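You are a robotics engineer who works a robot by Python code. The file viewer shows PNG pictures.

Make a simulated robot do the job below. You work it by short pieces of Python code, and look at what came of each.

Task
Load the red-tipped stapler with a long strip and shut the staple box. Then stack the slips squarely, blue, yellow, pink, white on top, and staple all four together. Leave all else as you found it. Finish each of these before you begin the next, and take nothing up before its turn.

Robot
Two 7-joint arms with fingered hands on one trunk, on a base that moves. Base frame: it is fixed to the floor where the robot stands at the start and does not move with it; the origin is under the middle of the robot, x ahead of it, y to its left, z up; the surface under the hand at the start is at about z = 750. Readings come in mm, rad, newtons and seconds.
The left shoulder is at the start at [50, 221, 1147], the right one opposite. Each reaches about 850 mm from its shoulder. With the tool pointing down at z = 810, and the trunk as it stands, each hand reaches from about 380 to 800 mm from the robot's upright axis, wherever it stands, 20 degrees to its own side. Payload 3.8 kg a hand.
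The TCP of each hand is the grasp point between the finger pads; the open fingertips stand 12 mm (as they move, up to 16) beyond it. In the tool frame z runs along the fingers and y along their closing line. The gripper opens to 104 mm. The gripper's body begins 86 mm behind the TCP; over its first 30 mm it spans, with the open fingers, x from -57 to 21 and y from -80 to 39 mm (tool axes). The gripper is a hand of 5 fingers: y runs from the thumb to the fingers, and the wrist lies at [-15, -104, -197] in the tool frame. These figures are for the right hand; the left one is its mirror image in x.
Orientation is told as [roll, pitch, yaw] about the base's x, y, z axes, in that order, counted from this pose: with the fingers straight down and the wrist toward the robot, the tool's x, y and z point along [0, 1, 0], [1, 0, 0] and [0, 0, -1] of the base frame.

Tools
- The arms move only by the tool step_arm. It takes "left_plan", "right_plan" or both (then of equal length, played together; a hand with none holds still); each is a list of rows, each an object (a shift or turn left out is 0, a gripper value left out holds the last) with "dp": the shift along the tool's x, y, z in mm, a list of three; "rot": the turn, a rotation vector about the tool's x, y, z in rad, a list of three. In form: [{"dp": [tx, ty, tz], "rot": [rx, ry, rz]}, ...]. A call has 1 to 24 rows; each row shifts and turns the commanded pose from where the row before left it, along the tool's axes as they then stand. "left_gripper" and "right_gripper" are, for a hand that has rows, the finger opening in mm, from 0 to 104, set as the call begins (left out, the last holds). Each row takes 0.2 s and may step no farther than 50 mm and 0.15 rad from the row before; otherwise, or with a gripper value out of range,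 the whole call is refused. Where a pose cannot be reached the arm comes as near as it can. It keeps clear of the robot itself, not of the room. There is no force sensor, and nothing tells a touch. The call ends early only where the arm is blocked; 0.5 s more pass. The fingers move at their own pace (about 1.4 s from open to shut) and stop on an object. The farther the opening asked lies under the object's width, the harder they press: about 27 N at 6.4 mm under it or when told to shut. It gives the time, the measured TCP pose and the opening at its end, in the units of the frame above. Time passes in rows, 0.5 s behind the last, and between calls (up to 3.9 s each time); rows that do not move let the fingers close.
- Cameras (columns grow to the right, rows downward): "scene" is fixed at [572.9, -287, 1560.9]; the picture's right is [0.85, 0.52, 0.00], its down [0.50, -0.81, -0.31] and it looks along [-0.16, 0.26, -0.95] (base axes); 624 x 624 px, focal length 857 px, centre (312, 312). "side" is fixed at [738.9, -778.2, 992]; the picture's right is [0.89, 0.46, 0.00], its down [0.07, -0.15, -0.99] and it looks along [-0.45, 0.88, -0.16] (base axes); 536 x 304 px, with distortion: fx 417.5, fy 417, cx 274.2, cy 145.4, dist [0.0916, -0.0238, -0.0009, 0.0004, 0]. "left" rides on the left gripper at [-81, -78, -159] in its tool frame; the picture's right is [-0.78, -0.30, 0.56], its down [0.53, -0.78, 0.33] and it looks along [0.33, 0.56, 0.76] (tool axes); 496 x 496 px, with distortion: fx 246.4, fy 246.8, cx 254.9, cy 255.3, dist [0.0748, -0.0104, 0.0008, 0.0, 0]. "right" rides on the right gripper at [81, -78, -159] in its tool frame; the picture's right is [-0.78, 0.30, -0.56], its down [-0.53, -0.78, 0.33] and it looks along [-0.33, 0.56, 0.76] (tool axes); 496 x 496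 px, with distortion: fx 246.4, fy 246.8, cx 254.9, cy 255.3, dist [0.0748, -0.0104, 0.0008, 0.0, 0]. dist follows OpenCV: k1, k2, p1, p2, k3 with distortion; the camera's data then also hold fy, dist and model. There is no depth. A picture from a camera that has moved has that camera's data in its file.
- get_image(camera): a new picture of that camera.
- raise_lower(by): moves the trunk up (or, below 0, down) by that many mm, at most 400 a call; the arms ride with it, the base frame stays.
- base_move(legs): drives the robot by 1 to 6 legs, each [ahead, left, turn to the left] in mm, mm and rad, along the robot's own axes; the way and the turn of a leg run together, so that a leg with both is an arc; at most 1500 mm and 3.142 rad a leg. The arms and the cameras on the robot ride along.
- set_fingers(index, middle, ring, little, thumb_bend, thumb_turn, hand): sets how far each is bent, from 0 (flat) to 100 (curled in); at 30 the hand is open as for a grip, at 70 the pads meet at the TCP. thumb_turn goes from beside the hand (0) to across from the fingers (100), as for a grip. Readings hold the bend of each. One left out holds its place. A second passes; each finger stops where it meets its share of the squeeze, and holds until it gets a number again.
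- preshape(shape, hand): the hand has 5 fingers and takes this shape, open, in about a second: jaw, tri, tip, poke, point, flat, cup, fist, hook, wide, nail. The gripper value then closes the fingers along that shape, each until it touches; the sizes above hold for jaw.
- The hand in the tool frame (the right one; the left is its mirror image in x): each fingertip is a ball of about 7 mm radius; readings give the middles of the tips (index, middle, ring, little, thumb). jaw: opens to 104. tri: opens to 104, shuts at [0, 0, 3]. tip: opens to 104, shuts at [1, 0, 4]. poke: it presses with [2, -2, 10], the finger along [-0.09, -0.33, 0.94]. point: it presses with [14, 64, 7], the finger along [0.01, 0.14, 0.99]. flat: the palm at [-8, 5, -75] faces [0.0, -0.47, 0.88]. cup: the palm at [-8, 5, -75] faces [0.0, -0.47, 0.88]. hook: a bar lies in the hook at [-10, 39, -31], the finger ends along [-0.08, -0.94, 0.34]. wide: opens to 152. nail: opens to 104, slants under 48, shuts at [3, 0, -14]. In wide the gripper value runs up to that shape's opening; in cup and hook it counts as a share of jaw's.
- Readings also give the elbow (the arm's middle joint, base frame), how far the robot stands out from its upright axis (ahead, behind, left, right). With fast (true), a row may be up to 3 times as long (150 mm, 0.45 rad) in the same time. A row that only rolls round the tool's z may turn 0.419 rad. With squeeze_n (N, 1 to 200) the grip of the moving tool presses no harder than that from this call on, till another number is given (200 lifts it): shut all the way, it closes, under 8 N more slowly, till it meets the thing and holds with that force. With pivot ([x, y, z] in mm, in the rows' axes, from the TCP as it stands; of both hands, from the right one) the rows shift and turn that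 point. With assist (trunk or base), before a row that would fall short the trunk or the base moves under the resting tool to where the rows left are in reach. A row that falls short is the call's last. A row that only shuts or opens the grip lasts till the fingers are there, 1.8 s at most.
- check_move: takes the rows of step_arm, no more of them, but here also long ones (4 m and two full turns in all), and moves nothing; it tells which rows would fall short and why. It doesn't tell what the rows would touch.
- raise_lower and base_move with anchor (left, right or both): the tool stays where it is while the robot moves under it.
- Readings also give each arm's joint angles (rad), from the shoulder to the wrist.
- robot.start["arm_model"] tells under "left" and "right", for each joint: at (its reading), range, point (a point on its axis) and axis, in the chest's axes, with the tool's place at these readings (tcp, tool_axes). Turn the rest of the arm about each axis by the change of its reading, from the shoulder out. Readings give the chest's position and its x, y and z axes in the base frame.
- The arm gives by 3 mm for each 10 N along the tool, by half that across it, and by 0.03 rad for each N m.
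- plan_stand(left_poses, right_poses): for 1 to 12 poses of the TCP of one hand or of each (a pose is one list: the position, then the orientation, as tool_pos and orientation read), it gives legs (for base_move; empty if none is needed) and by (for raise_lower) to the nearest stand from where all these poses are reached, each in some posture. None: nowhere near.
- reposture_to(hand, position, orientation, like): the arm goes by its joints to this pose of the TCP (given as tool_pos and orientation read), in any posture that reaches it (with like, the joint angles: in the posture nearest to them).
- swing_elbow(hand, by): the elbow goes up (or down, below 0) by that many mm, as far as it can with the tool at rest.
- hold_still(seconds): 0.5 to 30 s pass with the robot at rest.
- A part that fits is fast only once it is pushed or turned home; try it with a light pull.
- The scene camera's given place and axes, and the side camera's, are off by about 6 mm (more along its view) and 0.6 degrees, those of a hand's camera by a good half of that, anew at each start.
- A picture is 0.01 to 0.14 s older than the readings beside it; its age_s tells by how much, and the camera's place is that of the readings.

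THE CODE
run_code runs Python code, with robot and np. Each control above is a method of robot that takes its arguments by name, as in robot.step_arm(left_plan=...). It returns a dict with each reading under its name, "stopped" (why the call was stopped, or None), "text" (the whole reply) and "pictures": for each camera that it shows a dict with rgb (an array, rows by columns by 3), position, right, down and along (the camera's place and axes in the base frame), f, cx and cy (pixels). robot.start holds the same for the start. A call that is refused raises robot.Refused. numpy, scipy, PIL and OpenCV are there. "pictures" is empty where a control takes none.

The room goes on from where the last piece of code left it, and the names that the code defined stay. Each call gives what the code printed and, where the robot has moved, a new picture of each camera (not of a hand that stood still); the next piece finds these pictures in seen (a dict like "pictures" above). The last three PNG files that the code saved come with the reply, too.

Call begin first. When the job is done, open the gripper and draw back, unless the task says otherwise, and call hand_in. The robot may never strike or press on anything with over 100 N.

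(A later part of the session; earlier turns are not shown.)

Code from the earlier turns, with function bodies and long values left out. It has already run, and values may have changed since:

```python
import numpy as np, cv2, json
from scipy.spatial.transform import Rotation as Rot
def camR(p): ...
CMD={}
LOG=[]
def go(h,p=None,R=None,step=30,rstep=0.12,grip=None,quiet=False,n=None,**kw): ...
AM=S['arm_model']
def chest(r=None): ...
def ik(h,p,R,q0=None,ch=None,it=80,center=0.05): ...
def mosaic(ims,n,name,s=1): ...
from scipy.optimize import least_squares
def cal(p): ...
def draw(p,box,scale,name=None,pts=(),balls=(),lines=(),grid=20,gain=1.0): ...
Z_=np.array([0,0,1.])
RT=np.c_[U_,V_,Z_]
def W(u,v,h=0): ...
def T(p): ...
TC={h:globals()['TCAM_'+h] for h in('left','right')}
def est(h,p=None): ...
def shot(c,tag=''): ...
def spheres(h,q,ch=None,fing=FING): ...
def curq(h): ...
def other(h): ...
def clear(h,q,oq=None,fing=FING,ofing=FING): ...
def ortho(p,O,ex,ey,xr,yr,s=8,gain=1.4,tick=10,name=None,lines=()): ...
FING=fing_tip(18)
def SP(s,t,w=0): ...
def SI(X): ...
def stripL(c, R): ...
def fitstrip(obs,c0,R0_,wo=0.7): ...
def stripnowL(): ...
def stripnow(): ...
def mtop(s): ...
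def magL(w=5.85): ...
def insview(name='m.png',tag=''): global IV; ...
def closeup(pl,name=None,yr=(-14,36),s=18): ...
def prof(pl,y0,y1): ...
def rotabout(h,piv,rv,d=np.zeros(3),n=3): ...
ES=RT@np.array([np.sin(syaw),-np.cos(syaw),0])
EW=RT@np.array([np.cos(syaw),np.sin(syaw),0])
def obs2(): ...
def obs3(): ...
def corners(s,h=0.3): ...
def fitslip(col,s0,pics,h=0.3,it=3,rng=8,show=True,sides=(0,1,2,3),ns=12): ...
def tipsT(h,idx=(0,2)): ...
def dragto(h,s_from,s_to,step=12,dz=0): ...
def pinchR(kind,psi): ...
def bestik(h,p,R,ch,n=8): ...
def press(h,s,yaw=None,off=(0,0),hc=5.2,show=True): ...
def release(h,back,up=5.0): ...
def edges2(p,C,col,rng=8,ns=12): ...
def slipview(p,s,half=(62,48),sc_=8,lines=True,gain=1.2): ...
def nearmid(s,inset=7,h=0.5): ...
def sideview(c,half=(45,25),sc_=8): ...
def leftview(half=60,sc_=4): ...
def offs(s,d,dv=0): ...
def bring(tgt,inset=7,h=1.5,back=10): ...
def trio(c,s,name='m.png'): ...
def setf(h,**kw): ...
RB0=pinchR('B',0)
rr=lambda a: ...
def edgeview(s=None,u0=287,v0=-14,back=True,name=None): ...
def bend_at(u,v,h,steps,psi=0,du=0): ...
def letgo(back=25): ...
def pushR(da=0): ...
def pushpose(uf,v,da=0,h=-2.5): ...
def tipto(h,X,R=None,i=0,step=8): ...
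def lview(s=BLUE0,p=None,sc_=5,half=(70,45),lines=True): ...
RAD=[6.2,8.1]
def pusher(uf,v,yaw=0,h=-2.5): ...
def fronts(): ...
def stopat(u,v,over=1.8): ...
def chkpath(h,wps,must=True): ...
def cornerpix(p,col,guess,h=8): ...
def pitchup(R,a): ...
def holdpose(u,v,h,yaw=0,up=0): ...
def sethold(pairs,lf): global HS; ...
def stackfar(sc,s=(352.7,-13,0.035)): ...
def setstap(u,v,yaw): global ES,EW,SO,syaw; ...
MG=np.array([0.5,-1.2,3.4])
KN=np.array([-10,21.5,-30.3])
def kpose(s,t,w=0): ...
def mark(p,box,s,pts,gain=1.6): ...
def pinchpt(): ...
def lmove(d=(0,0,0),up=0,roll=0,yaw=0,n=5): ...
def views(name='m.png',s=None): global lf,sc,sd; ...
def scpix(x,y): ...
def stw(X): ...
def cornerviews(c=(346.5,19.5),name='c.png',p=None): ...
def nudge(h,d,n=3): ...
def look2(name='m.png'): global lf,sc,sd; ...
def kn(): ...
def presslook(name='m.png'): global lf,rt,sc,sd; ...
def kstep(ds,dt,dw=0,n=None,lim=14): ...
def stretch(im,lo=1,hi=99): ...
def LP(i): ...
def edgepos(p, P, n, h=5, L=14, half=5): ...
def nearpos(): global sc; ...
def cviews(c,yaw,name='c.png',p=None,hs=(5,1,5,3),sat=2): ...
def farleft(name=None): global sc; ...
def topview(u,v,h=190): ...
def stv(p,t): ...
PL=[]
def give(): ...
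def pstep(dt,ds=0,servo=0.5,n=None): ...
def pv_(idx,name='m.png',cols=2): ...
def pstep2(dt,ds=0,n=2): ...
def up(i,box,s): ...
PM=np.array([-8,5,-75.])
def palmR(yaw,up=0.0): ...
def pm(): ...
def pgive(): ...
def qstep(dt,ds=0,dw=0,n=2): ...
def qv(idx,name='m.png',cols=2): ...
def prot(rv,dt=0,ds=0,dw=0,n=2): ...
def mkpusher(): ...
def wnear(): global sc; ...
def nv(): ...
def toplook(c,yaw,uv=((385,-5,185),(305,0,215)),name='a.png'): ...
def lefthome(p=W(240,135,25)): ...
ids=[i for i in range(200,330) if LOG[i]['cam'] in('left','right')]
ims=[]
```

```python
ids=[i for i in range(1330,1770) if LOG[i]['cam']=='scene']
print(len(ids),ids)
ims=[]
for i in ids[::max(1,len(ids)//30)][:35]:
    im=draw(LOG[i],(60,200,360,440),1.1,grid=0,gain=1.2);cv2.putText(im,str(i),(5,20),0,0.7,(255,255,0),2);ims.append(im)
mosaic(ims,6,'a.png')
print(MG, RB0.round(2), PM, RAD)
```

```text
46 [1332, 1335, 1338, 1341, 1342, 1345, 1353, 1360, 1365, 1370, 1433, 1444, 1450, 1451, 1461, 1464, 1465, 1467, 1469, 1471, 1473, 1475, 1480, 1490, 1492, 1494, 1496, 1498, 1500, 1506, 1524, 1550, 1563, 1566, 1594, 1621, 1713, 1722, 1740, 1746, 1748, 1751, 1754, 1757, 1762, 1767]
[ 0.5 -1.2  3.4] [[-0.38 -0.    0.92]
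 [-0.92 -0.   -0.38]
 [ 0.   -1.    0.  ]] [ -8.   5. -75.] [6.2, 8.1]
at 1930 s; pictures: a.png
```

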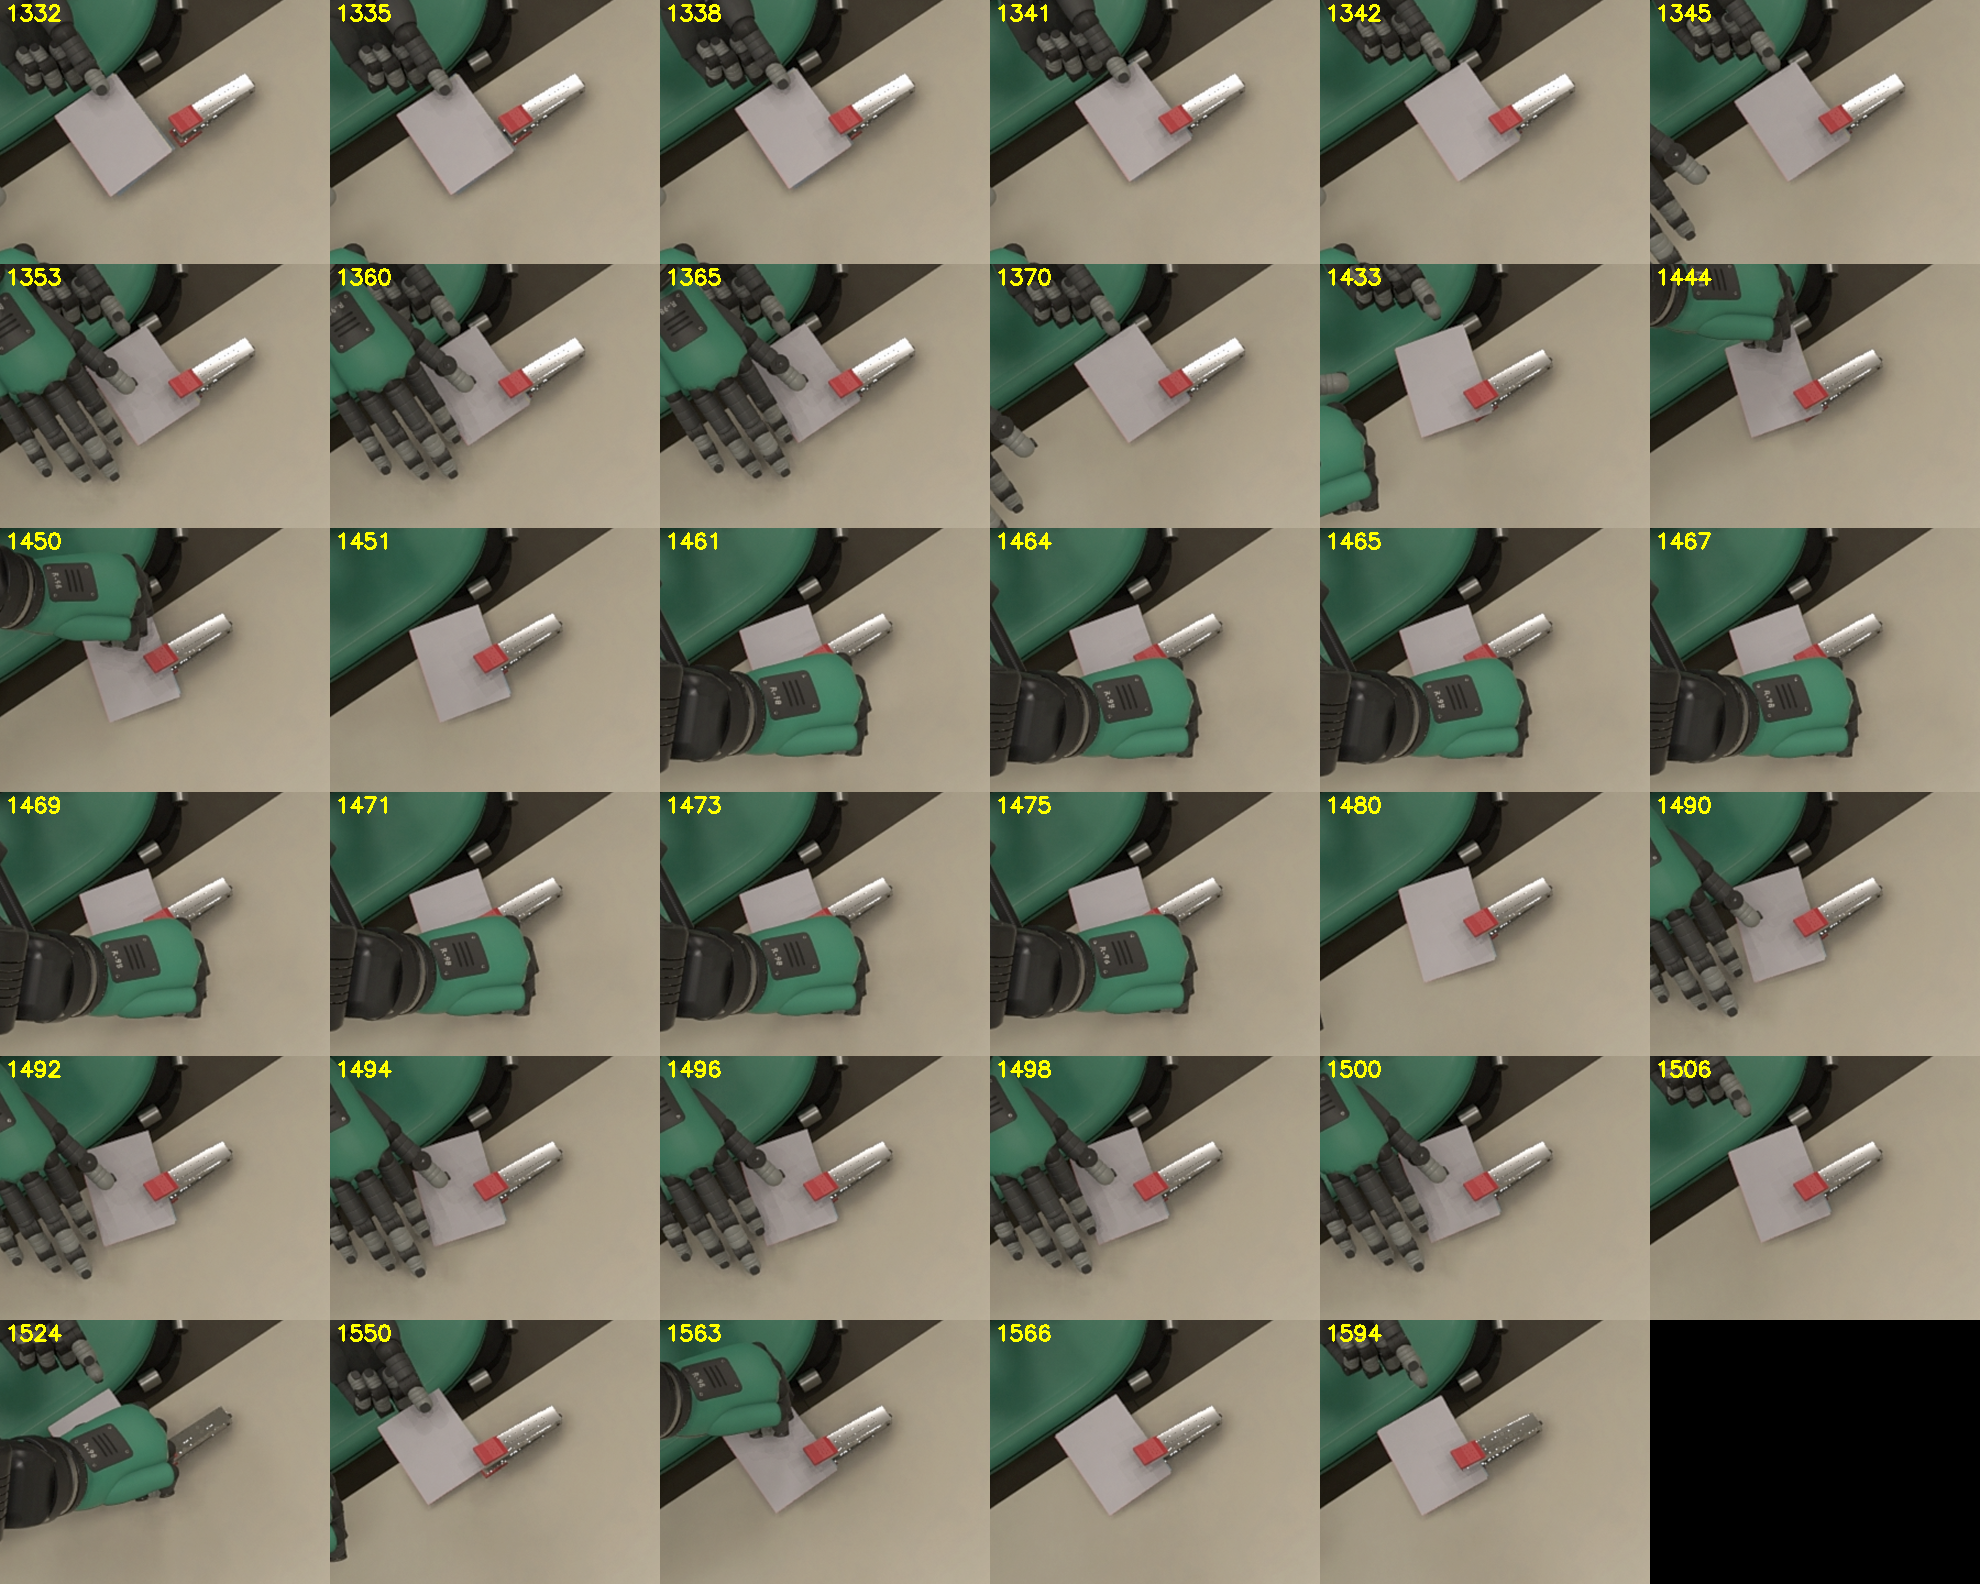

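```python
def deskd(c,r):
    Tc=(c-W(0,0,0))@RT;du=np.maximum(325-Tc[:,0],0);dh=np.maximum(Tc[:,2],0)
    return np.where((du==0)&(dh==0),-np.minimum(Tc[:,0]-325,-Tc[:,2]),np.hypot(du,dh))-r
def obsT():
    E=[list(W(u,v,18))+[24] for u,v in((405,277),(432,300),(458,324))]
    E+=[list(SP(s,17))+[19] for s in(10,40,70)]
    E+=[list(W(u,v,2))+[12] for u in(320,345) for v in(0,-25,-50)]
    return np.array(E)
def plan2(h,target,dirn,dist,cmin=18,dmin=15,tries=10,extra=None,wdir=1.0,seed=0,wq=0.25):
    ch=chest();v=cal(TC[h]);cp,cR=v['position'],camR(v);rg=np.array(AM[h]['range']);q0=curq(h)
    oc,orr,_,_=spheres(other(h),curq(other(h)),ch,FING)
    extra=obsT() if extra is None else extra
    oc=np.r_[oc,extra[:,:3]];orr=np.r_[orr,extra[:,3]]
    dirn=np.array(dirn,float)/np.linalg.norm(dirn);sg=1 if h=='left' else -1;tc=ch[0]
    def f(q,ret=False):
        c,r,t,R=spheres(h,q,ch,FING);cam=t+R@cp;d=(R@cR).T@(target-cam);dz=max(d[2],0.2*np.linalg.norm(d));a,b=sg*d[0]/dz,d[1]/dz
        D=(np.linalg.norm(c[:,None]-oc[None],axis=2)-r[:,None]-orr[None]).min(1)
        tr=np.linalg.norm((c-tc)[:,:2],axis=1)-r-190;w=cam-target;dd=np.linalg.norm(w);dk=deskd(c,r)
        if ret: return t,R,dd,np.arccos(w@dirn/dd),(a,b),D.min(),dk.min()
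        return np.r_[(w/dd-dirn)*8*wdir,(dd-dist)/20,max(a-.68,0)*30,max(.3-a+min(0,b+.1)*-1.5,0)*30,max(abs(b)-.68,0)*30,max(0.3*dd-d[2],0)/5,
            np.maximum(cmin-D,0)/3,np.maximum(dmin-dk,0)/3,np.maximum(-tr[:-1],0)/5,(q-q0)*wq]
    rng=np.random.default_rng(seed);best=None
    for k in range(tries):
        qs=np.clip(q0+(rng.normal(size=7)*0.5 if k else 0),rg[:,0]+.16,rg[:,1]-.16)
        s=least_squares(f,qs,bounds=(rg[:,0]+.15,rg[:,1]-.15),max_nfev=50)
        if best is None or s.cost<best.cost: best=s
    o=f(best.x,True);print('cost',round(best.cost,2),'tcp',T(o[0]).round(),'cam',T(o[0]+o[1]@cp).round(),'z',(RT.T@o[1][:,2]).round(2),'dist %.0f ang %.2f'%(o[2],o[3]),'ab',np.round(o[4],2),'clear %.0f desk %.0f'%o[5:],'q',best.x.round(2))
    return o[0],o[1],best.x
def pathclear(h,wps,extra=None):
    p0,Ra=CMD[h];q=curq(h);extra=obsT() if extra is None else extra;ok=True
    for p1,Rb in wps:
        rv=Rot.from_matrix(Ra.T@Rb).as_rotvec();n=max(2,int(max(np.linalg.norm(p1-p0)/20,np.linalg.norm(rv)/0.1)));res=[]
        for s in np.linspace(0,1,n+1)[1:]:
            q,e,er,mg=ik(h,p0+(p1-p0)*s,Ra@Rot.from_rotvec(rv*s).as_matrix(),q,it=20,center=0.01)
            c,r,_,_=spheres(h,q);res.append((e,mg,clear(h,q)[0],deskd(c,r).min(),(np.linalg.norm(c[:,None]-extra[None,:,:3],axis=2)-r[:,None]-extra[None,:,3]).min()))
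        res=np.array(res);print(' leg ikerr %.1f margin %.2f other %.0f desk %.0f obs %.0f'%(res[:,0].max(),*res[:,1:].min(0)),q.round(2));p0,Ra=p1,Rb
print(T(W(1,2,3)),(W(1,2,3)-W(0,0,0))@RT)
for d in((-1,0.2,0.1),(-1,-0.3,0.25),(-1,-0.8,0.3)):
    pv=plan2('left',SP(72,12,0),RT@np.array(d),85)
```

```text
[1. 2. 3.] [1. 2. 3.]
cost 0.06 tcp [ 429. -103.   47.] cam [286.  26.  20.] z [ 0.99 -0.13 -0.04] dist 85 ang 0.00 ab [0.68 0.31] clear 24 desk 15 q [ 0.69  0.4  -1.12  1.56 -0.08 -0.34 -1.17]
cost 0.08 tcp [479. -56.  44.] cam [290. -15.  32.] z [ 0.92  0.37 -0.14] dist 85 ang 0.00 ab [0.68 0.26] clear 20 desk 20 q [ 0.73  0.2  -1.07  1.38 -0.4  -0.77 -0.73]
cost 0.28 tcp [489. -41.  27.] cam [297. -46.  36.] z [ 0.78  0.48 -0.4 ] dist 95 ang 0.04 ab [0.68 0.68] clear 18 desk 15 q [ 0.78  0.16 -1.03  1.31 -0.3  -0.82 -0.4 ]
at 1930 s; pictures: none, as the robot has not moved
```

```python
pv=plan2('left',SP(72,12,0),RT@np.array((-1,0.2,0.1)),90,dmin=18,cmin=22)
wps=[(W(260,110,110),RB0),(pv[0]+Z_*70,pv[1]),(pv[0],pv[1])]
pathclear('left',wps);chkpath('left',wps)
for k,(p_,R_) in enumerate(wps): go('left',p_,R_,quiet=True,step=25 if k<2 else 12)
l1=shot('left')
ortho(l1,SP(0,0,-6),ES,Z_,(20,100),(-4,42),s=20,gain=1.5,tick=10,name='a.png')
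draw(l1,(0,0,496,496),2,'b.png',grid=0,gain=1.3)
```

```text
cost 0.06 tcp [426. -97.  58.] cam [282.  26.  21.] z [ 0.99 -0.09  0.06] dist 90 ang 0.00 ab [0.68 0.18] clear 28 desk 18 q [ 0.67  0.4  -1.14  1.59 -0.4  -0.38 -0.95]
 leg ikerr 0.0 margin 0.05 other 316 desk 80 obs 111 [ 0.51  1.02 -1.2   2.46 -0.23 -1.36 -1.73]
 leg ikerr 0.0 margin 0.08 other 109 desk 75 obs 61 [ 0.69  0.43 -1.05  1.77 -0.08 -0.52 -1.26]
 leg ikerr 0.0 margin 0.76 other 117 desk 21 obs 28 [ 0.58  0.36 -1.02  1.59 -0.28 -0.35 -1.17]
9 every row is in reach
at 1936 s; pictures: scene, left, side, a.png, b.png
```

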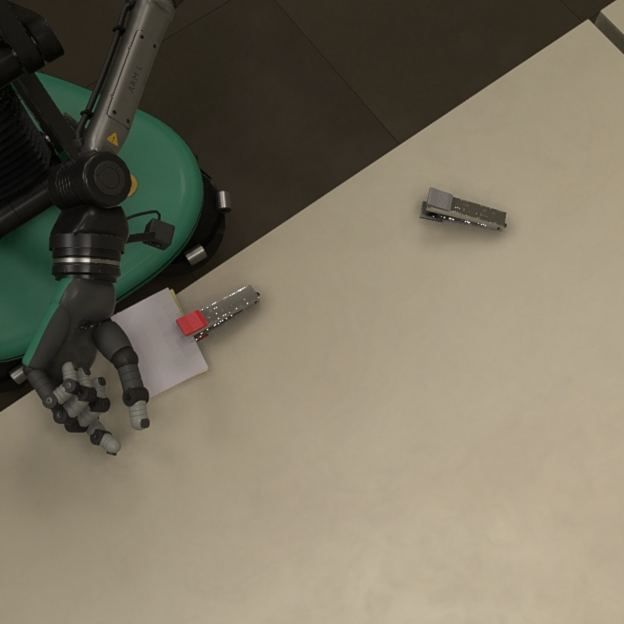

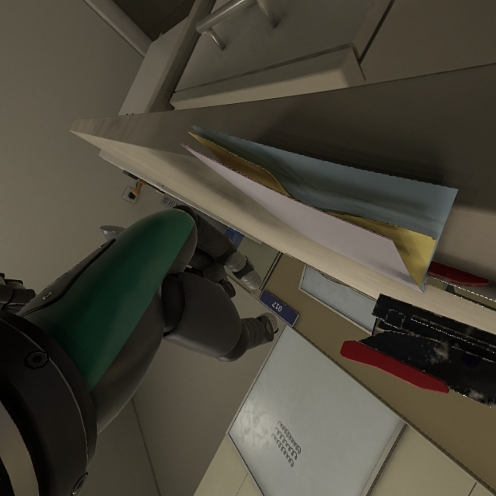

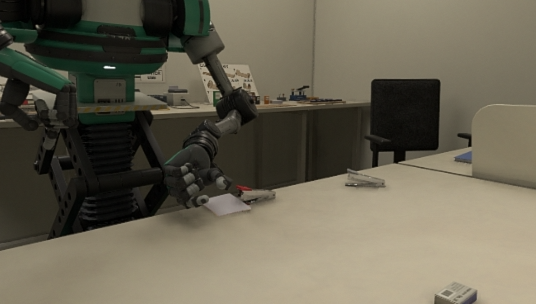

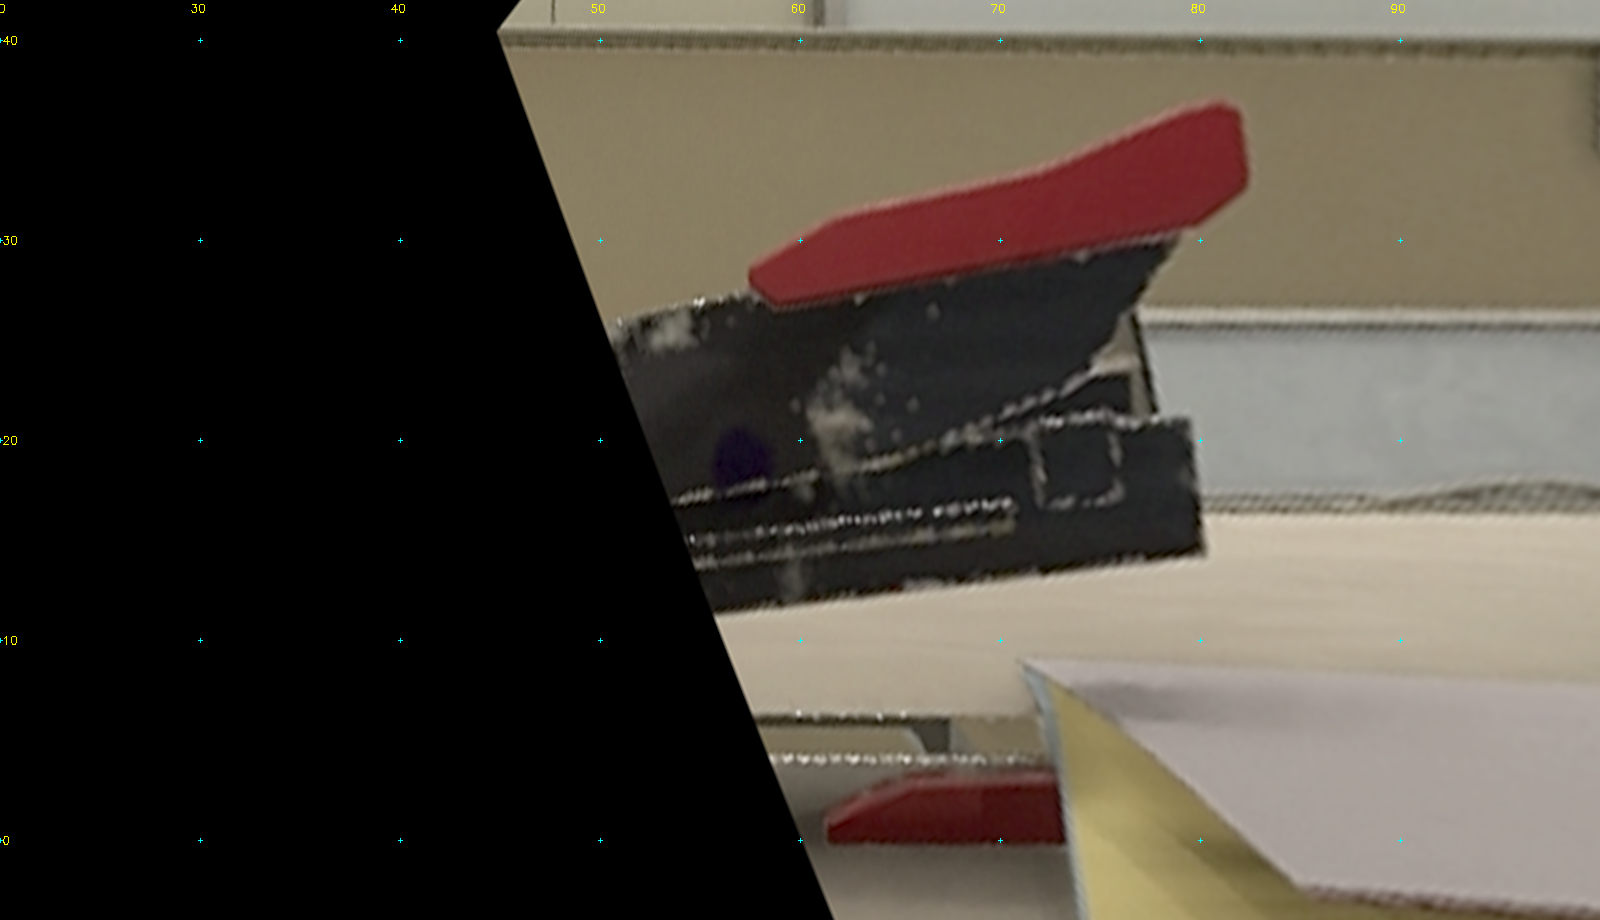

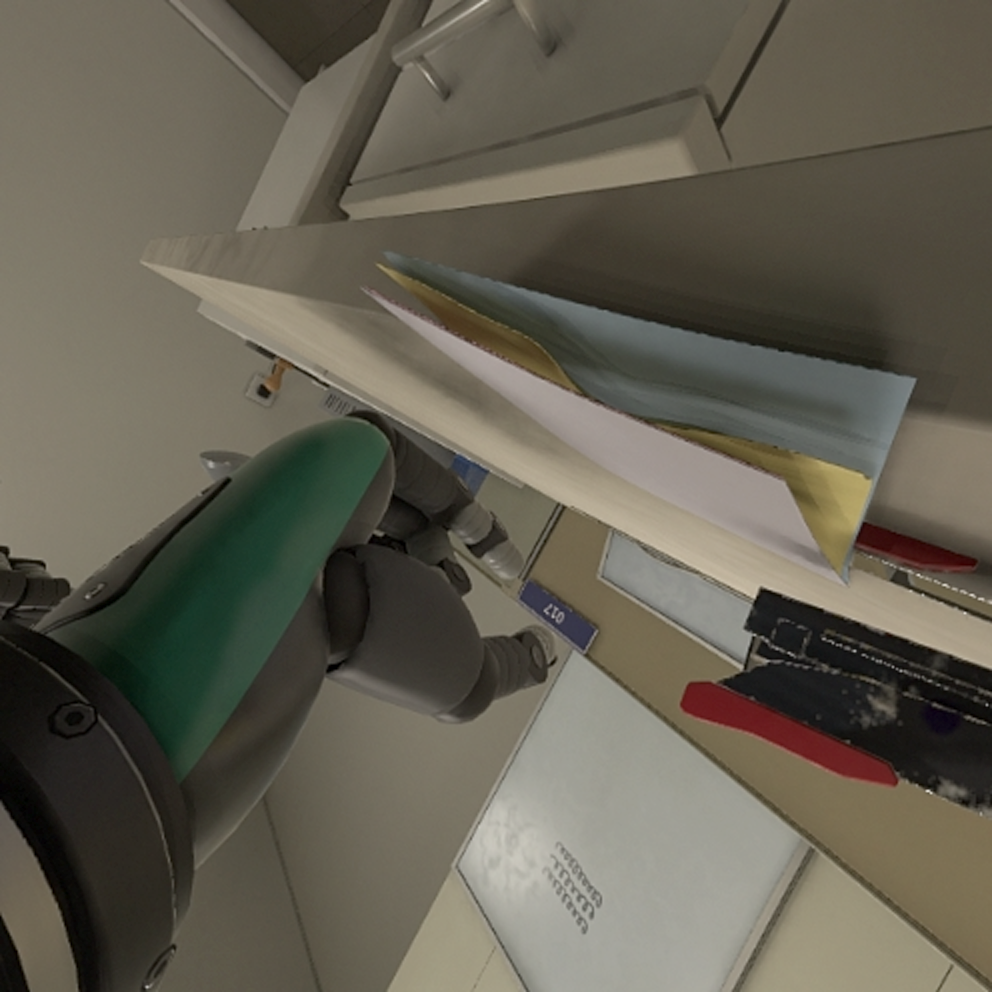

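```python
for i in range(1630,1712):
    p=LOG[i]
    if p['cam']!='right': continue
    t,R=est('right',p);pc,Rc=p['cmd']
    X=SI(t+R@PM);Xc=SI(pc+Rc@PM);e=Rc.T@(t-pc);rv=Rot.from_matrix(Rc.T@R).as_rotvec()
    F=e/np.array([.15,.15,.3]);Fw=Rc@F
    tips=SI(p['tips']@R.T+t)
    n=R@np.array([0,-.47,.88])
    print(i,'PM',X,'cmd t',Xc[1],'F(s,t,w)',np.array([Fw@ES,Fw@Z_,Fw@EW]).round(),'rot tool',rv.round(3),'n',np.array([n@ES,n@EW]).round(3),'tips t',tips[:,1].round(),'mid',tips[1].round())
print(LOG[1670]['tips'] if 'tips' in LOG[1670] else '',KN)
```

```text
69.3 48.5  0.5] cmd t 49.0 F(s,t,w) [ 4. -3.  4.] rot tool [ 0.003 -0.002  0.   ] n [-0.037 -0.048] tips t [48. 51. 50. 48. 48.] mid [-46.  51.   3.]
1635 PM [68.7 49.1  0.1] cmd t 49.0 F(s,t,w) [-1. -0.  1.] rot tool [ 0.003 -0.001 -0.   ] n [-0.037 -0.049] tips t [48. 51. 50. 49. 48.] mid [-47.  51.   2.]
1637 PM [68.3 47.4 -0.8] cmd t 47.0 F(s,t,w) [-3.  2. -5.] rot tool [ 0.004 -0.001 -0.   ] n [-0.036 -0.049] tips t [46. 50. 49. 47. 47.] mid [-47.  50.   2.]
1639 PM [69.7 45.7 -1. ] cmd t 45.0 F(s,t,w) [ 5.  1. -6.] rot tool [ 0.004 -0.003  0.   ] n [-0.036 -0.048] tips t [45. 48. 47. 45. 45.] mid [-46.  48.   2.]
1641 PM [69.2 43.2 -2.2] cmd t 43.0 F(s,t,w) [  3.  -0. -14.] rot tool [ 0.004 -0.001  0.001] n [-0.036 -0.049] tips t [42. 45. 45. 43. 42.] mid [-46.  45.   0.]
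1643 PM [68.6 37.5 -0.9] cmd t 38.0 F(s,t,w) [-0. -2. -5.] rot tool [ 0.004 -0.001  0.001] n [-0.036 -0.049] tips t [38. 40. 39. 37. 37.] mid [-47.  40.   2.]
1645 PM [69.3 33.  -1.7] cmd t 33.0 F(s,t,w) [ -5.   1. -11.] rot tool [ 0.003 -0.001 -0.   ] n [-0.037 -0.049] tips t [34. 35. 34. 32. 32.] mid [-46.  35.   1.]
1647 PM [70.5 28.3 -1.2] cmd t 28.0 F(s,t,w) [-6.  2. -7.] rot tool [ 0.005 -0.002  0.   ] n [-0.035 -0.048] tips t [29. 30. 30. 28. 28.] mid [-45.  30.   1.]
1648 PM [70.5 28.3 -1.2] cmd t 28.0 F(s,t,w) [-6.  2. -7.] rot tool [ 0.005 -0.002  0.   ] n [-0.035 -0.048] tips t [29. 30. 30. 28. 28.] mid [-45.  30.   1.]
1651 PM [72.1 24.6 -0.5] cmd t 25.0 F(s,t,w) [-2. -1. -6.] rot tool [ 0.001 -0.    -0.002] n [-0.039 -0.079] tips t [26. 27. 26. 23. 27.] mid [-43.  27.   2.]
1652 PM [72.1 24.6 -0.5] cmd t 25.0 F(s,t,w) [-2. -1. -6.] rot tool [ 0.001 -0.    -0.002] n [-0.039 -0.079] tips t [26. 27. 26. 23. 27.] mid [-43.  27.   2.]
1654 PM [72.5 22.1 -0.5] cmd t 21.0 F(s,t,w) [-9.  6. -4.] rot tool [-0.001 -0.005 -0.002] n [-0.041 -0.075] tips t [23. 25. 23. 21. 24.] mid [-43.  25.   2.]
1655 PM [72.5 22.1 -0.5] cmd t 21.0 F(s,t,w) [-9.  6. -4.] rot tool [-0.001 -0.005 -0.002] n [-0.041 -0.075] tips t [23. 25. 23. 21. 24.] mid [-43.  25.   2.]
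1657 PM [71.7 20.2 -0.7] cmd t 18.0 F(s,t,w) [-18.  13.  -5.] rot tool [-0.001 -0.005 -0.004] n [-0.041 -0.073] tips t [23. 23. 22. 19. 22.] mid [-44.  23.   2.]
1658 PM [71.7 20.2 -0.7] cmd t 18.0 F(s,t,w) [-18.  13.  -5.] rot tool [-0.001 -0.005 -0.004] n [-0.041 -0.073] tips t [23. 23. 22. 19. 22.] mid [-44.  23.   2.]
1659 PM [71.7 20.2 -0.7] cmd t 18.0 F(s,t,w) [-18.  13.  -5.] rot tool [-0.001 -0.005 -0.004] n [-0.041 -0.073] tips t [23. 23. 22. 19. 22.] mid [-44.  23.   2.]
1662 PM [72.6 19.3 -1.1] cmd t 15.0 F(s,t,w) [-15.  20.  -8.] rot tool [ 0.001 -0.007 -0.005] n [-0.039 -0.071] tips t [22. 22. 20. 18. 21.] mid [-43.  22.   1.]
1663 PM [72.6 19.3 -1.1] cmd t 15.0 F(s,t,w) [-15.  20.  -8.] rot tool [ 0.001 -0.007 -0.005] n [-0.039 -0.071] tips t [22. 22. 20. 18. 21.] mid [-43.  22.   1.]
1665 PM [72.1 18.5  0.2] cmd t 12.0 F(s,t,w) [-21.  30.   1.] rot tool [ 0.001 -0.009 -0.005] n [-0.039 -0.069] tips t [21. 21. 20. 17. 20.] mid [-43.  21.   3.]
1666 PM [72.1 18.5  0.2] cmd t 12.0 F(s,t,w) [-21.  30.   1.] rot tool [ 0.001 -0.009 -0.005] n [-0.039 -0.069] tips t [21. 21. 20. 17. 20.] mid [-43.  21.   3.]
1668 PM [72.1 18.1 -0.8] cmd t 9.0 F(s,t,w) [-25.  40.  -3.] rot tool [ 0.    -0.014 -0.007] n [-0.04  -0.064] tips t [20. 21. 19. 17. 19.] mid [-43.  21.   2.]
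1669 PM [72.1 18.1 -0.8] cmd t 9.0 F(s,t,w) [-25.  40.  -3.] rot tool [ 0.    -0.014 -0.007] n [-0.04  -0.064] tips t [20. 21. 19. 17. 19.] mid [-43.  21.   2.]
1671 PM [72.9 17.8 -0.3] cmd t 6.0 F(s,t,w) [-25.  51.   1.] rot tool [-0.001 -0.017 -0.009] n [-0.04  -0.061] tips t [20. 20. 19. 17. 18.] mid [-42.  20.   2.]
1672 PM [72.9 17.8 -0.3] cmd t 6.0 F(s,t,w) [-25.  51.   1.] rot tool [-0.001 -0.017 -0.009] n [-0.04  -0.061] tips t [20. 20. 19. 17. 18.] mid [-42.  20.   2.]
1674 PM [71.6 15.7 -0.1] cmd t 3.0 F(s,t,w) [-33.  56.   5.] rot tool [ 0.001 -0.022 -0.01 ] n [-0.039 -0.056] tips t [18. 18. 17. 15. 17.] mid [-44.  18.   3.]
1675 PM [71.6 15.7 -0.1] cmd t 3.0 F(s,t,w) [-33.  56.   5.] rot tool [ 0.001 -0.022 -0.01 ] n [-0.039 -0.056] tips t [18. 18. 17. 15. 17.] mid [-44.  18.   3.]
1677 PM [71.5 15.4  0.1] cmd t -0.0 F(s,t,w) [-37.  66.   7.] rot tool [ 0.002 -0.024 -0.01 ] n [-0.038 -0.054] tips t [17. 18. 17. 15. 16.] mid [-44.  18.   3.]
1678 PM [71.5 15.4  0.1] cmd t -0.0 F(s,t,w) [-37.  66.   7.] rot tool [ 0.002 -0.024 -0.01 ] n [-0.038 -0.054] tips t [17. 18. 17. 15. 16.] mid [-44.  18.   3.]
1679 PM [71.5 15.4  0.1] cmd t -0.0 F(s,t,w) [-37.  66.   7.] rot tool [ 0.002 -0.024 -0.01 ] n [-0.038 -0.054] tips t [17. 18. 17. 15. 16.] mid [-44.  18.   3.]
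1682 PM [71.6 15.9  0.8] cmd t -2.0 F(s,t,w) [-36.  75.  12.] rot tool [ 0.007 -0.028 -0.008] n [-0.033 -0.059] tips t [18. 18. 17. 15. 18.] mid [-44.  18.   4.]
1683 PM [71.6 15.9  0.8] cmd t -2.0 F(s,t,w) [-36.  75.  12.] rot tool [ 0.007 -0.028 -0.008] n [-0.033 -0.059] tips t [18. 18. 17. 15. 18.] mid [-44.  18.   4.]
1685 PM [72.1 15.9  1.3] cmd t -4.0 F(s,t,w) [-35.  82.  16.] rot tool [ 0.007 -0.03  -0.01 ] n [-0.032 -0.065] tips t [18. 18. 16. 14. 19.] mid [-43.  18.   4.]
1686 PM [72.1 15.9  1.3] cmd t -4.0 F(s,t,w) [-35.  82.  16.] rot tool [ 0.007 -0.03  -0.01 ] n [-0.032 -0.065] tips t [18. 18. 16. 14. 19.] mid [-43.  18.   4.]
1688 PM [72.1 15.2  0.8] cmd t -6.0 F(s,t,w) [-35.  87.  13.] rot tool [ 0.005 -0.032 -0.015] n [-0.035 -0.068] tips t [17. 17. 16. 14. 19.] mid [-43.  17.   4.]
1689 PM [72.1 15.2  0.8] cmd t -6.0 F(s,t,w) [-35.  87.  13.] rot tool [ 0.005 -0.032 -0.015] n [-0.035 -0.068] tips t [17. 17. 16. 14. 19.] mid [-43.  17.   4.]
1691 PM [71.9 15.2  1. ] cmd t -6.0 F(s,t,w) [-36.  87.  14.] rot tool [ 0.005 -0.032 -0.015] n [-0.034 -0.068] tips t [17. 17. 16. 14. 19.] mid [-44.  17.   4.]
1692 PM [71.9 15.2  1. ] cmd t -6.0 F(s,t,w) [-36.  87.  14.] rot tool [ 0.005 -0.032 -0.015] n [-0.034 -0.068] tips t [17. 17. 16. 14. 19.] mid [-44.  17.   4.]
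1695 PM [71.3 16.   1.2] cmd t 1.0 F(s,t,w) [-34.  63.  13.] rot tool [ 0.008 -0.023 -0.009] n [-0.032 -0.067] tips t [18. 18. 16. 14. 19.] mid [-44.  18.   4.]
1696 PM [71.3 16.   1.2] cmd t 1.0 F(s,t,w) [-34.  63.  13.] rot tool [ 0.008 -0.023 -0.009] n [-0.032 -0.067] tips t [18. 18. 16. 14. 19.] mid [-44.  18.   4.]
1698 PM [71.6 18.7  1. ] cmd t 8.0 F(s,t,w) [-25.  45.   7.] rot tool [ 0.012 -0.012 -0.006] n [-0.028 -0.067] tips t [20. 20. 19. 17. 21.] mid [-44.  20.   3.]
1699 PM [71.6 18.7  1. ] cmd t 8.0 F(s,t,w) [-25.  45.   7.] rot tool [ 0.012 -0.012 -0.006] n [-0.028 -0.067] tips t [20. 20. 19. 17. 21.] mid [-44.  20.   3.]
1701 PM [71.9 18.8  0.7] cmd t 13.0 F(s,t,w) [-14.  24.   4.] rot tool [ 0.013 -0.007 -0.006] n [-0.027 -0.071] tips t [20. 20. 19. 17. 22.] mid [-44.  20.   3.]
1702 PM [71.9 18.8  0.7] cmd t 13.0 F(s,t,w) [-14.  24.   4.] rot tool [ 0.013 -0.007 -0.006] n [-0.027 -0.071] tips t [20. 20. 19. 17. 22.] mid [-44.  20.   3.]
1704 PM [71.  20.3  0.2] cmd t 18.0 F(s,t,w) [-10.  10.  -2.] rot tool [ 0.011 -0.001 -0.003] n [-0.029 -0.077] tips t [22. 22. 20. 18. 24.] mid [-44.  22.   2.]
1705 PM [71.  20.3  0.2] cmd t 18.0 F(s,t,w) [-10.  10.  -2.] rot tool [ 0.011 -0.001 -0.003] n [-0.029 -0.077] tips t [22. 22. 20. 18. 24.] mid [-44.  22.   2.]
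1707 PM [69.9 24.1 -0. ] cmd t 24.0 F(s,t,w) [-6.  1. -4.] rot tool [ 0.004  0.    -0.001] n [-0.036 -0.079] tips t [26. 26. 25. 22. 28.] mid [-45.  26.   2.]
1708 PM [69.9 24.1 -0. ] cmd t 24.0 F(s,t,w) [-6.  1. -4.] rot tool [ 0.004  0.    -0.001] n [-0.036 -0.079] tips t [26. 26. 25. 22. 28.] mid [-45.  26.   2.]
1710 PM [68.4 30.5 -0.3] cmd t 32.0 F(s,t,w) [-4. -5. -5.] rot tool [ 0.005 -0.    -0.   ] n [-0.035 -0.079] tips t [33. 33. 31. 29. 34.] mid [-47.  33.   2.]
1711 PM [68.4 30.5 -0.3] cmd t 32.0 F(s,t,w) [-4. -5. -5.] rot tool [ 0.005 -0.    -0.   ] n [-0.035 -0.079] tips t [33. 33. 31. 29. 34.] mid [-47.  33.   2.]
[[ -0.5  18.2   3.9]
 [  7.8  -3.2 -47.6]
 [ 24.4  -7.2 -55.8]
 [ 37.2  -8.3 -61.5]
 [  0.5 -19.5   2.7]] [-10.   21.5 -30.3]
at 1936 s; pictures: none, as the robot has not moved
```

```python
last=None
for i in range(1372,1622):
    p=LOG[i]
    if p['cam']!='right': continue
    t,R=est('right',p);pc,Rc=p['cmd']
    e=Rc.T@(t-pc);rv=Rot.from_matrix(Rc.T@R).as_rotvec()
    if np.linalg.norm(e)<2.5 or (last is not None and np.allclose(e,last)): continue
    last=e
    print(i,'tcp',T(t).round(1),'z',(RT.T@R[:,2]).round(2),'e',e.round(1),'rot',rv.round(3),'idx',p['tips'][0],'mid',p['tips'][1])
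print(robot.start['text'][:3000])
```

```text
1383 tcp [369.5  24.7   6.4] z [-0.  0. -1.] e [-0.3 -0.4 -2.7] rot [-0.004  0.     0.004] idx [  5.5  -5.  -58.1] mid [ -9.5  -7.8 -56.8]
1389 tcp [369.7  23.6   3.6] z [-0.    0.01 -1.  ] e [-0.5 -0.9 -3.9] rot [-0.005  0.     0.006] idx [  5.5  -5.  -58.1] mid [ -8.4  -5.  -58.6]
1390 tcp [369.2  23.8   0.9] z [ 0.    0.01 -1.  ] e [ 0.  -0.1 -5.2] rot [-0.009 -0.     0.004] idx [  5.5  -5.  -58.1] mid [ -7.7  -5.  -58.9]
1396 tcp [369.4  24.6   0.7] z [ 0.    0.01 -1.  ] e [-0.3  0.9 -8. ] rot [-0.014 -0.003  0.003] idx [  5.5  -5.  -58.1] mid [ -8.   -6.6 -58.5]
1397 tcp [370.3  25.9  -1. ] z [ 0.01  0.01 -1.  ] e [-1.2  2.5 -9.3] rot [-0.015 -0.01   0.   ] idx [  5.5  -5.  -58.1] mid [ -8.9  -9.1 -57.7]
1398 tcp [371.1  25.9  -1.7] z [ 0.01  0.02 -1.  ] e [ -1.9   2.9 -11.6] rot [-0.02  -0.012  0.003] idx [  5.5  -5.  -58.1] mid [-10.6 -10.3 -55.4]
1401 tcp [370.6  25.9  -1.4] z [ 0.01  0.02 -1.  ] e [ -1.5   2.9 -11.9] rot [-0.019 -0.012  0.001] idx [  5.5  -5.  -58.1] mid [-10.6 -10.3 -55.4]
1405 tcp [371.   26.9  -2.6] z [ 0.01  0.02 -1.  ] e [ -1.9   4.2 -12.7] rot [-0.023 -0.014 -0.   ] idx [  5.5  -5.  -58.1] mid [-10.6  -9.  -57.7]
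1407 tcp [372.5  24.9  -2.7] z [ 0.02  0.03 -1.  ] e [ -3.3   2.6 -14.6] rot [-0.026 -0.017  0.003] idx [  5.5  -5.  -58.1] mid [-11.6  -9.2 -55. ]
1409 tcp [371.6  24.8  -2.8] z [ 0.02  0.03 -1.  ] e [ -2.4   2.9 -16.5] rot [-0.026 -0.02   0.002] idx [  5.5  -5.  -58.1] mid [-11.   -8.9 -56. ]
1410 tcp [371.6  24.8  -2.8] z [ 0.02  0.03 -1.  ] e [ -2.5   2.9 -16.5] rot [-0.027 -0.019  0.003] idx [  5.5  -5.  -58.1] mid [-11.   -8.9 -56. ]
1416 tcp [371.7  27.   -3.9] z [ 0.02  0.03 -1.  ] e [ -3.3   5.3 -17. ] rot [-0.027 -0.02  -0.   ] idx [  5.5  -5.  -58.1] mid [ -9.9 -10.  -56.4]
1417 tcp [371.4  25.6  -4.4] z [ 0.02  0.03 -1.  ] e [ -3.7   4.1 -18.1] rot [-0.031 -0.022  0.002] idx [  5.5  -5.  -58.1] mid [ -9.   -8.3 -56.9]
1420 tcp [372.4  26.2  -4. ] z [ 0.02  0.03 -1.  ] e [ -4.6   4.7 -18.5] rot [-0.03  -0.021  0.002] idx [  5.5  -5.  -58.1] mid [ -9.   -8.3 -56.9]
1423 tcp [369.7  25.5  -2.9] z [ 0.01  0.02 -1.  ] e [ -1.2   3.1 -11.6] rot [-0.02  -0.014 -0.   ] idx [  5.5  -5.  -58.1] mid [ -9.3  -4.8 -57.9]
1424 tcp [370.7  23.5  -2.1] z [ 0.01  0.   -1.  ] e [-1.6 -0.2 -3.4] rot [-0.004 -0.006  0.001] idx [  5.5  -5.  -58.1] mid [-10.3 -10.1 -58.6]
1425 tcp [370.   23.1   4.5] z [ 0.  0. -1.] e [-0.9 -1.7 -2. ] rot [-0.003 -0.002  0.001] idx [  5.5  -5.  -58.1] mid [-10.2  -2.7 -58.6]
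1435 tcp [ 374.1 -106.3   67.6] z [ 0. -0. -1.] e [-0.3 -2.4  2.1] rot [ 0.    -0.002  0.   ] idx [  5.5  -5.  -58.1] mid [ -9.3  -6.6 -58. ]
1446 tcp [302.2  14.9  -1.3] z [-0. -0. -1.] e [ 2.4  0.4 -1.2] rot [ 0.001  0.    -0.004] idx [ 6.  20.8  4. ] mid [ -8.9  -4.  -46.5]
1507 tcp [366.6  -0.5  23.5] z [ 0. -0. -1.] e [-1.9  0.2 -1.8] rot [ 0.001 -0.001 -0.001] idx [  5.4  -4.6 -57.5] mid [ -9.5  -7.1 -56.3]
1556 tcp [267.3 -10.6  -8.3] z [-0.  0. -1.] e [1.3 0.1 2.2] rot [-0.     0.001 -0.004] idx [ 5.2 19.7  4.4] mid [ -9.4  -4.6 -47.3]
1562 tcp [292.6  -1.9   1.4] z [-0.  0. -1.] e [ 1.9 -0.7 -1.5] rot [-0.     0.001 -0.002] idx [ 5.2 19.7  4.4] mid [ -9.4  -4.6 -47.3]
1579 tcp [364.4  -2.2   2.7] z [-0.  0. -1.] e [ 0.4  0.7 -3. ] rot [-0.002  0.     0.003] idx [  5.3  -5.  -58.3] mid [ -8.5  -4.  -59.1]
1581 tcp [365.2  -1.5   1.2] z [ 0.    0.01 -1.  ] e [-0.6  1.4 -4.5] rot [-0.005 -0.004  0.006] idx [  5.3  -5.  -58.3] mid [ -7.2  -2.7 -58.6]
1584 tcp [364.7  -2.9   0.2] z [ 0.01  0.01 -1.  ] e [-0.3  0.3 -6.5] rot [-0.008 -0.006  0.003] idx [  5.3  -5.  -58.3] mid [ -7.6  -4.7 -56.7]
1586 tcp [364.5   0.2  -1. ] z [ 0.01  0.01 -1.  ] e [ 0.1  3.6 -8.3] rot [-0.009 -0.006  0.003] idx [  5.3  -5.  -58.3] mid [ -7.4 -10.2 -60.4]
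1588 tcp [365.1   0.2  -1. ] z [ 0.01  0.02 -1.  ] e [ -0.4   3.8 -11.3] rot [-0.021 -0.01   0.003] idx [  5.3  -5.  -58.3] mid [-11.   -8.9 -54.4]
1590 tcp [365.6  -1.4  -2.1] z [ 0.01  0.02 -1.  ] e [ -0.8   2.4 -13.2] rot [-0.023 -0.012  0.007] idx [  5.3  -5.  -58.3] mid [-12.3  -8.  -55.8]
1592 tcp [367.    0.1  -3.4] z [ 0.02  0.03 -1.  ] e [ -1.8   4.1 -14.9] rot [-0.026 -0.016  0.006] idx [  5.3  -5.  -58.3] mid [ -9.7  -6.5 -58.2]
1611 tcp [360.8  -6.7   0.4] z [ 0.01  0.01 -1.  ] e [-1.3  1.  -7.7] rot [-0.009 -0.005 -0.   ] idx [  5.3  -5.  -58.3] mid [-10.7  -8.7 -56.8]
1613 tcp [360.5  -5.4  -0.8] z [ 0.01  0.02 -1.  ] e [-0.8  2.2 -9.7] rot [-0.02  -0.011 -0.002] idx [  5.3  -5.  -58.3] mid [ -9.2  -6.6 -56.7]
1615 tcp [360.5  -5.4  -1.4] z [ 0.01  0.02 -1.  ] e [ -0.2   2.2 -12.3] rot [-0.022 -0.011 -0.002] idx [  5.3  -5.  -58.3] mid [ -6.5  -4.6 -58.7]
1617 tcp [360.4  -5.3  -2.3] z [ 0.02  0.03 -1.  ] e [  0.    2.3 -14.6] rot [-0.027 -0.014 -0.003] idx [  5.3  -5.  -58.3] mid [ -8.5  -4.2 -59.5]
1619 tcp [362.6  -4.5  -2.5] z [ 0.02  0.03 -1.  ] e [ -2.3   3.3 -17.6] rot [-0.035 -0.017 -0.   ] idx [  5.3  -5.  -58.3] mid [ -9.3  -3.1 -57.1]
time: 0.0
left_tool_pos: [554.3, -0.7, 980.0]
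left_orientation: [-0.001, 0.0, 0.0]
left_finger_gap: 103.7
left_shape: jaw
left_bend: [30.0, 30.0, 30.0, 30.0, 30.0, 97.0]
left_fingertips: [[-6.5, 57.6, 3.3], [10.8, 60.0, 4.9], [28.3, 60.0, 0.2], [43.2, 56.2, -18.7], [-0.3, -58.9, 2.1]]
left_joint angles: [0.991, 0.033, -0.648, 1.721, 0.155, -1.862, 0.677]
left_elbow: [285.0, 212.4, 970.8]
right_tool_pos: [426.2, -417.6, 951.7]
right_orientation: [-0.001, 0.0, 0.0]
right_finger_gap: 103.8
right_shape: jaw
right_bend: [30.0, 30.0, 30.0, 30.0, 30.0, 97.0]
right_fingertips: [[5.8, 58.6, 2.4], [-11.2, 58.9, 4.3], [-27.8, 59.2, -0.7], [-42.6, 57.6, -18.7], [0.1, -59.2, 2.1]]
right_joint angles: [-0.148, 0.986, 0.618, 2.169, 1.066, -1.45, 0.208]
right_elbow: [31.2, -477.0, 998.8]
trunk travel left (down, up): [-225.0, 231.0]
robot x, y, heading: [1.2, -2.9, -0.0]
stands out: [630.0, 316.0, 301.0, 545.0]
chest position: [12.2, 0.5, 1151.9]
chest axes: [[0.99, 0.0, -0.141], [0.0, 1.0, 0.0001], [0.141, -0.0001, 0.99]]
at 1936 s; pictures: none, as the robot has not moved
```

```python
def orth0(p,xr,yr,s=8): return ortho(p,SP(0,0,-8),ES,Z_,xr,yr,s=s,gain=1.5,tick=10000)
ref=PL[50]
def trk(p,xr,yr,m=14,s=8):
    A=cv2.cvtColor(orth0(ref,xr,yr),cv2.COLOR_RGB2GRAY).astype(np.float32)
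    q=dict(p)
    for k in('position','right','down','along'): q[k]=ref[k]
    B=cv2.cvtColor(orth0(q,(xr[0]-m,xr[1]+m),(yr[0]-m,yr[1]+m)),cv2.COLOR_RGB2GRAY).astype(np.float32)
    C=cv2.matchTemplate(B,A,cv2.TM_CCOEFF_NORMED);j,i=np.unravel_index(C.argmax(),C.shape);return np.array([i/s-m,m-j/s]),C.max()
for k in range(38,58):
    p=PL[k];rp=[LOG[i] for i in range(p['id']+1,p['id']+4) if LOG[i]['cam']=='right'][0];pc,Rc=rp['cmd']
    a,ca=trk(p,(50,75),(24,44));b,cb=trk(p,(2,22),(14,30));c,cc=trk(p,(-2,12),(2,11),m=3)
    print(k,'cmd',SI(pc+Rc@PM),'MCP',a.round(2),round(ca,2),'PIP',b.round(2),round(cb,2),'hinge',c.round(2),round(cc,2))
```

```text
38 cmd [71.8 28.   0. ] MCP [ 3. 14.] 0.95 PIP [ 1.25 14.  ] 0.95 hinge [2.25 2.62] 0.74
39 cmd [72.7 25.   0.5] MCP [ 3.62 13.25] 1.0 PIP [ 2.5 12.5] 0.99 hinge [2.38 2.5 ] 0.74
40 cmd [73.7 21.   0.5] MCP [3.75 9.75] 1.0 PIP [2.75 9.38] 0.99 hinge [2.38 2.5 ] 0.8
41 cmd [74.2 18.   0.5] MCP [3.88 8.  ] 1.0 PIP [2.88 7.88] 0.99 hinge [2.25 2.25] 0.81
42 cmd [74.2 15.   0.5] MCP [4.25 6.88] 1.0 PIP [3.25 6.88] 0.99 hinge [2.38 2.25] 0.81
43 cmd [74.2 12.   0.5] MCP [3.88 5.75] 1.0 PIP [3.12 5.75] 0.99 hinge [2.25 2.12] 0.79
44 cmd [74.2  9.   0.5] MCP [3.12 4.75] 1.0 PIP [2.38 5.  ] 0.99 hinge [1.62 1.88] 0.81
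45 cmd [74.2  6.   0.5] MCP [3.   3.75] 1.0 PIP [2.25 4.  ] 0.99 hinge [1.5  1.62] 0.85
46 cmd [74.2  3.   0.5] MCP [2.25 2.25] 1.0 PIP [1.62 2.5 ] 0.99 hinge [1.25 1.  ] 0.87
47 cmd [74.2 -0.   0.5] MCP [1.75 1.5 ] 1.0 PIP [1.25 1.75] 0.99 hinge [0.88 0.62] 0.86
48 cmd [73.9 -2.   0.5] MCP [0.88 0.88] 1.0 PIP [0.62 0.75] 1.0 hinge [0.5 0.5] 0.88
49 cmd [73.6 -4.   0.5] MCP [0.75 0.5 ] 1.0 PIP [0.5  0.75] 1.0 hinge [0.5  0.38] 0.89
50 cmd [73.3 -6.   0.5] MCP [0. 0.] 1.0 PIP [0. 0.] 1.0 hinge [0. 0.] 0.93
51 cmd [73.3 -6.   0.5] MCP [0.12 0.12] 1.0 PIP [0.12 0.12] 1.0 hinge [0.   0.12] 0.91
52 cmd [73.9  1.   0.5] MCP [1.12 1.62] 1.0 PIP [0.88 1.5 ] 0.99 hinge [0.5  0.75] 0.9
53 cmd [74.2  8.   0.5] MCP [2.12 4.  ] 1.0 PIP [1.75 3.75] 0.99 hinge [0.88 1.38] 0.84
54 cmd [73.9 13.   0.5] MCP [2.38 4.75] 1.0 PIP [1.88 4.25] 0.99 hinge [1.12 1.38] 0.8
55 cmd [72.9 18.   0.5] MCP [2.12 6.62] 1.0 PIP [1.38 6.25] 0.99 hinge [1.   1.62] 0.73
56 cmd [71.3 24.   0.5] MCP [ 0.75 11.12] 1.0 PIP [-0.25 11.25] 0.99 hinge [0.75 1.38] 0.66
57 cmd [69.7 32.   0.5] MCP [ 1.62 14.  ] 0.84 PIP [-5.88 -4.88] 0.46 hinge [1.75 1.88] 0.69
at 1936 s; pictures: none, as the robot has not moved
```

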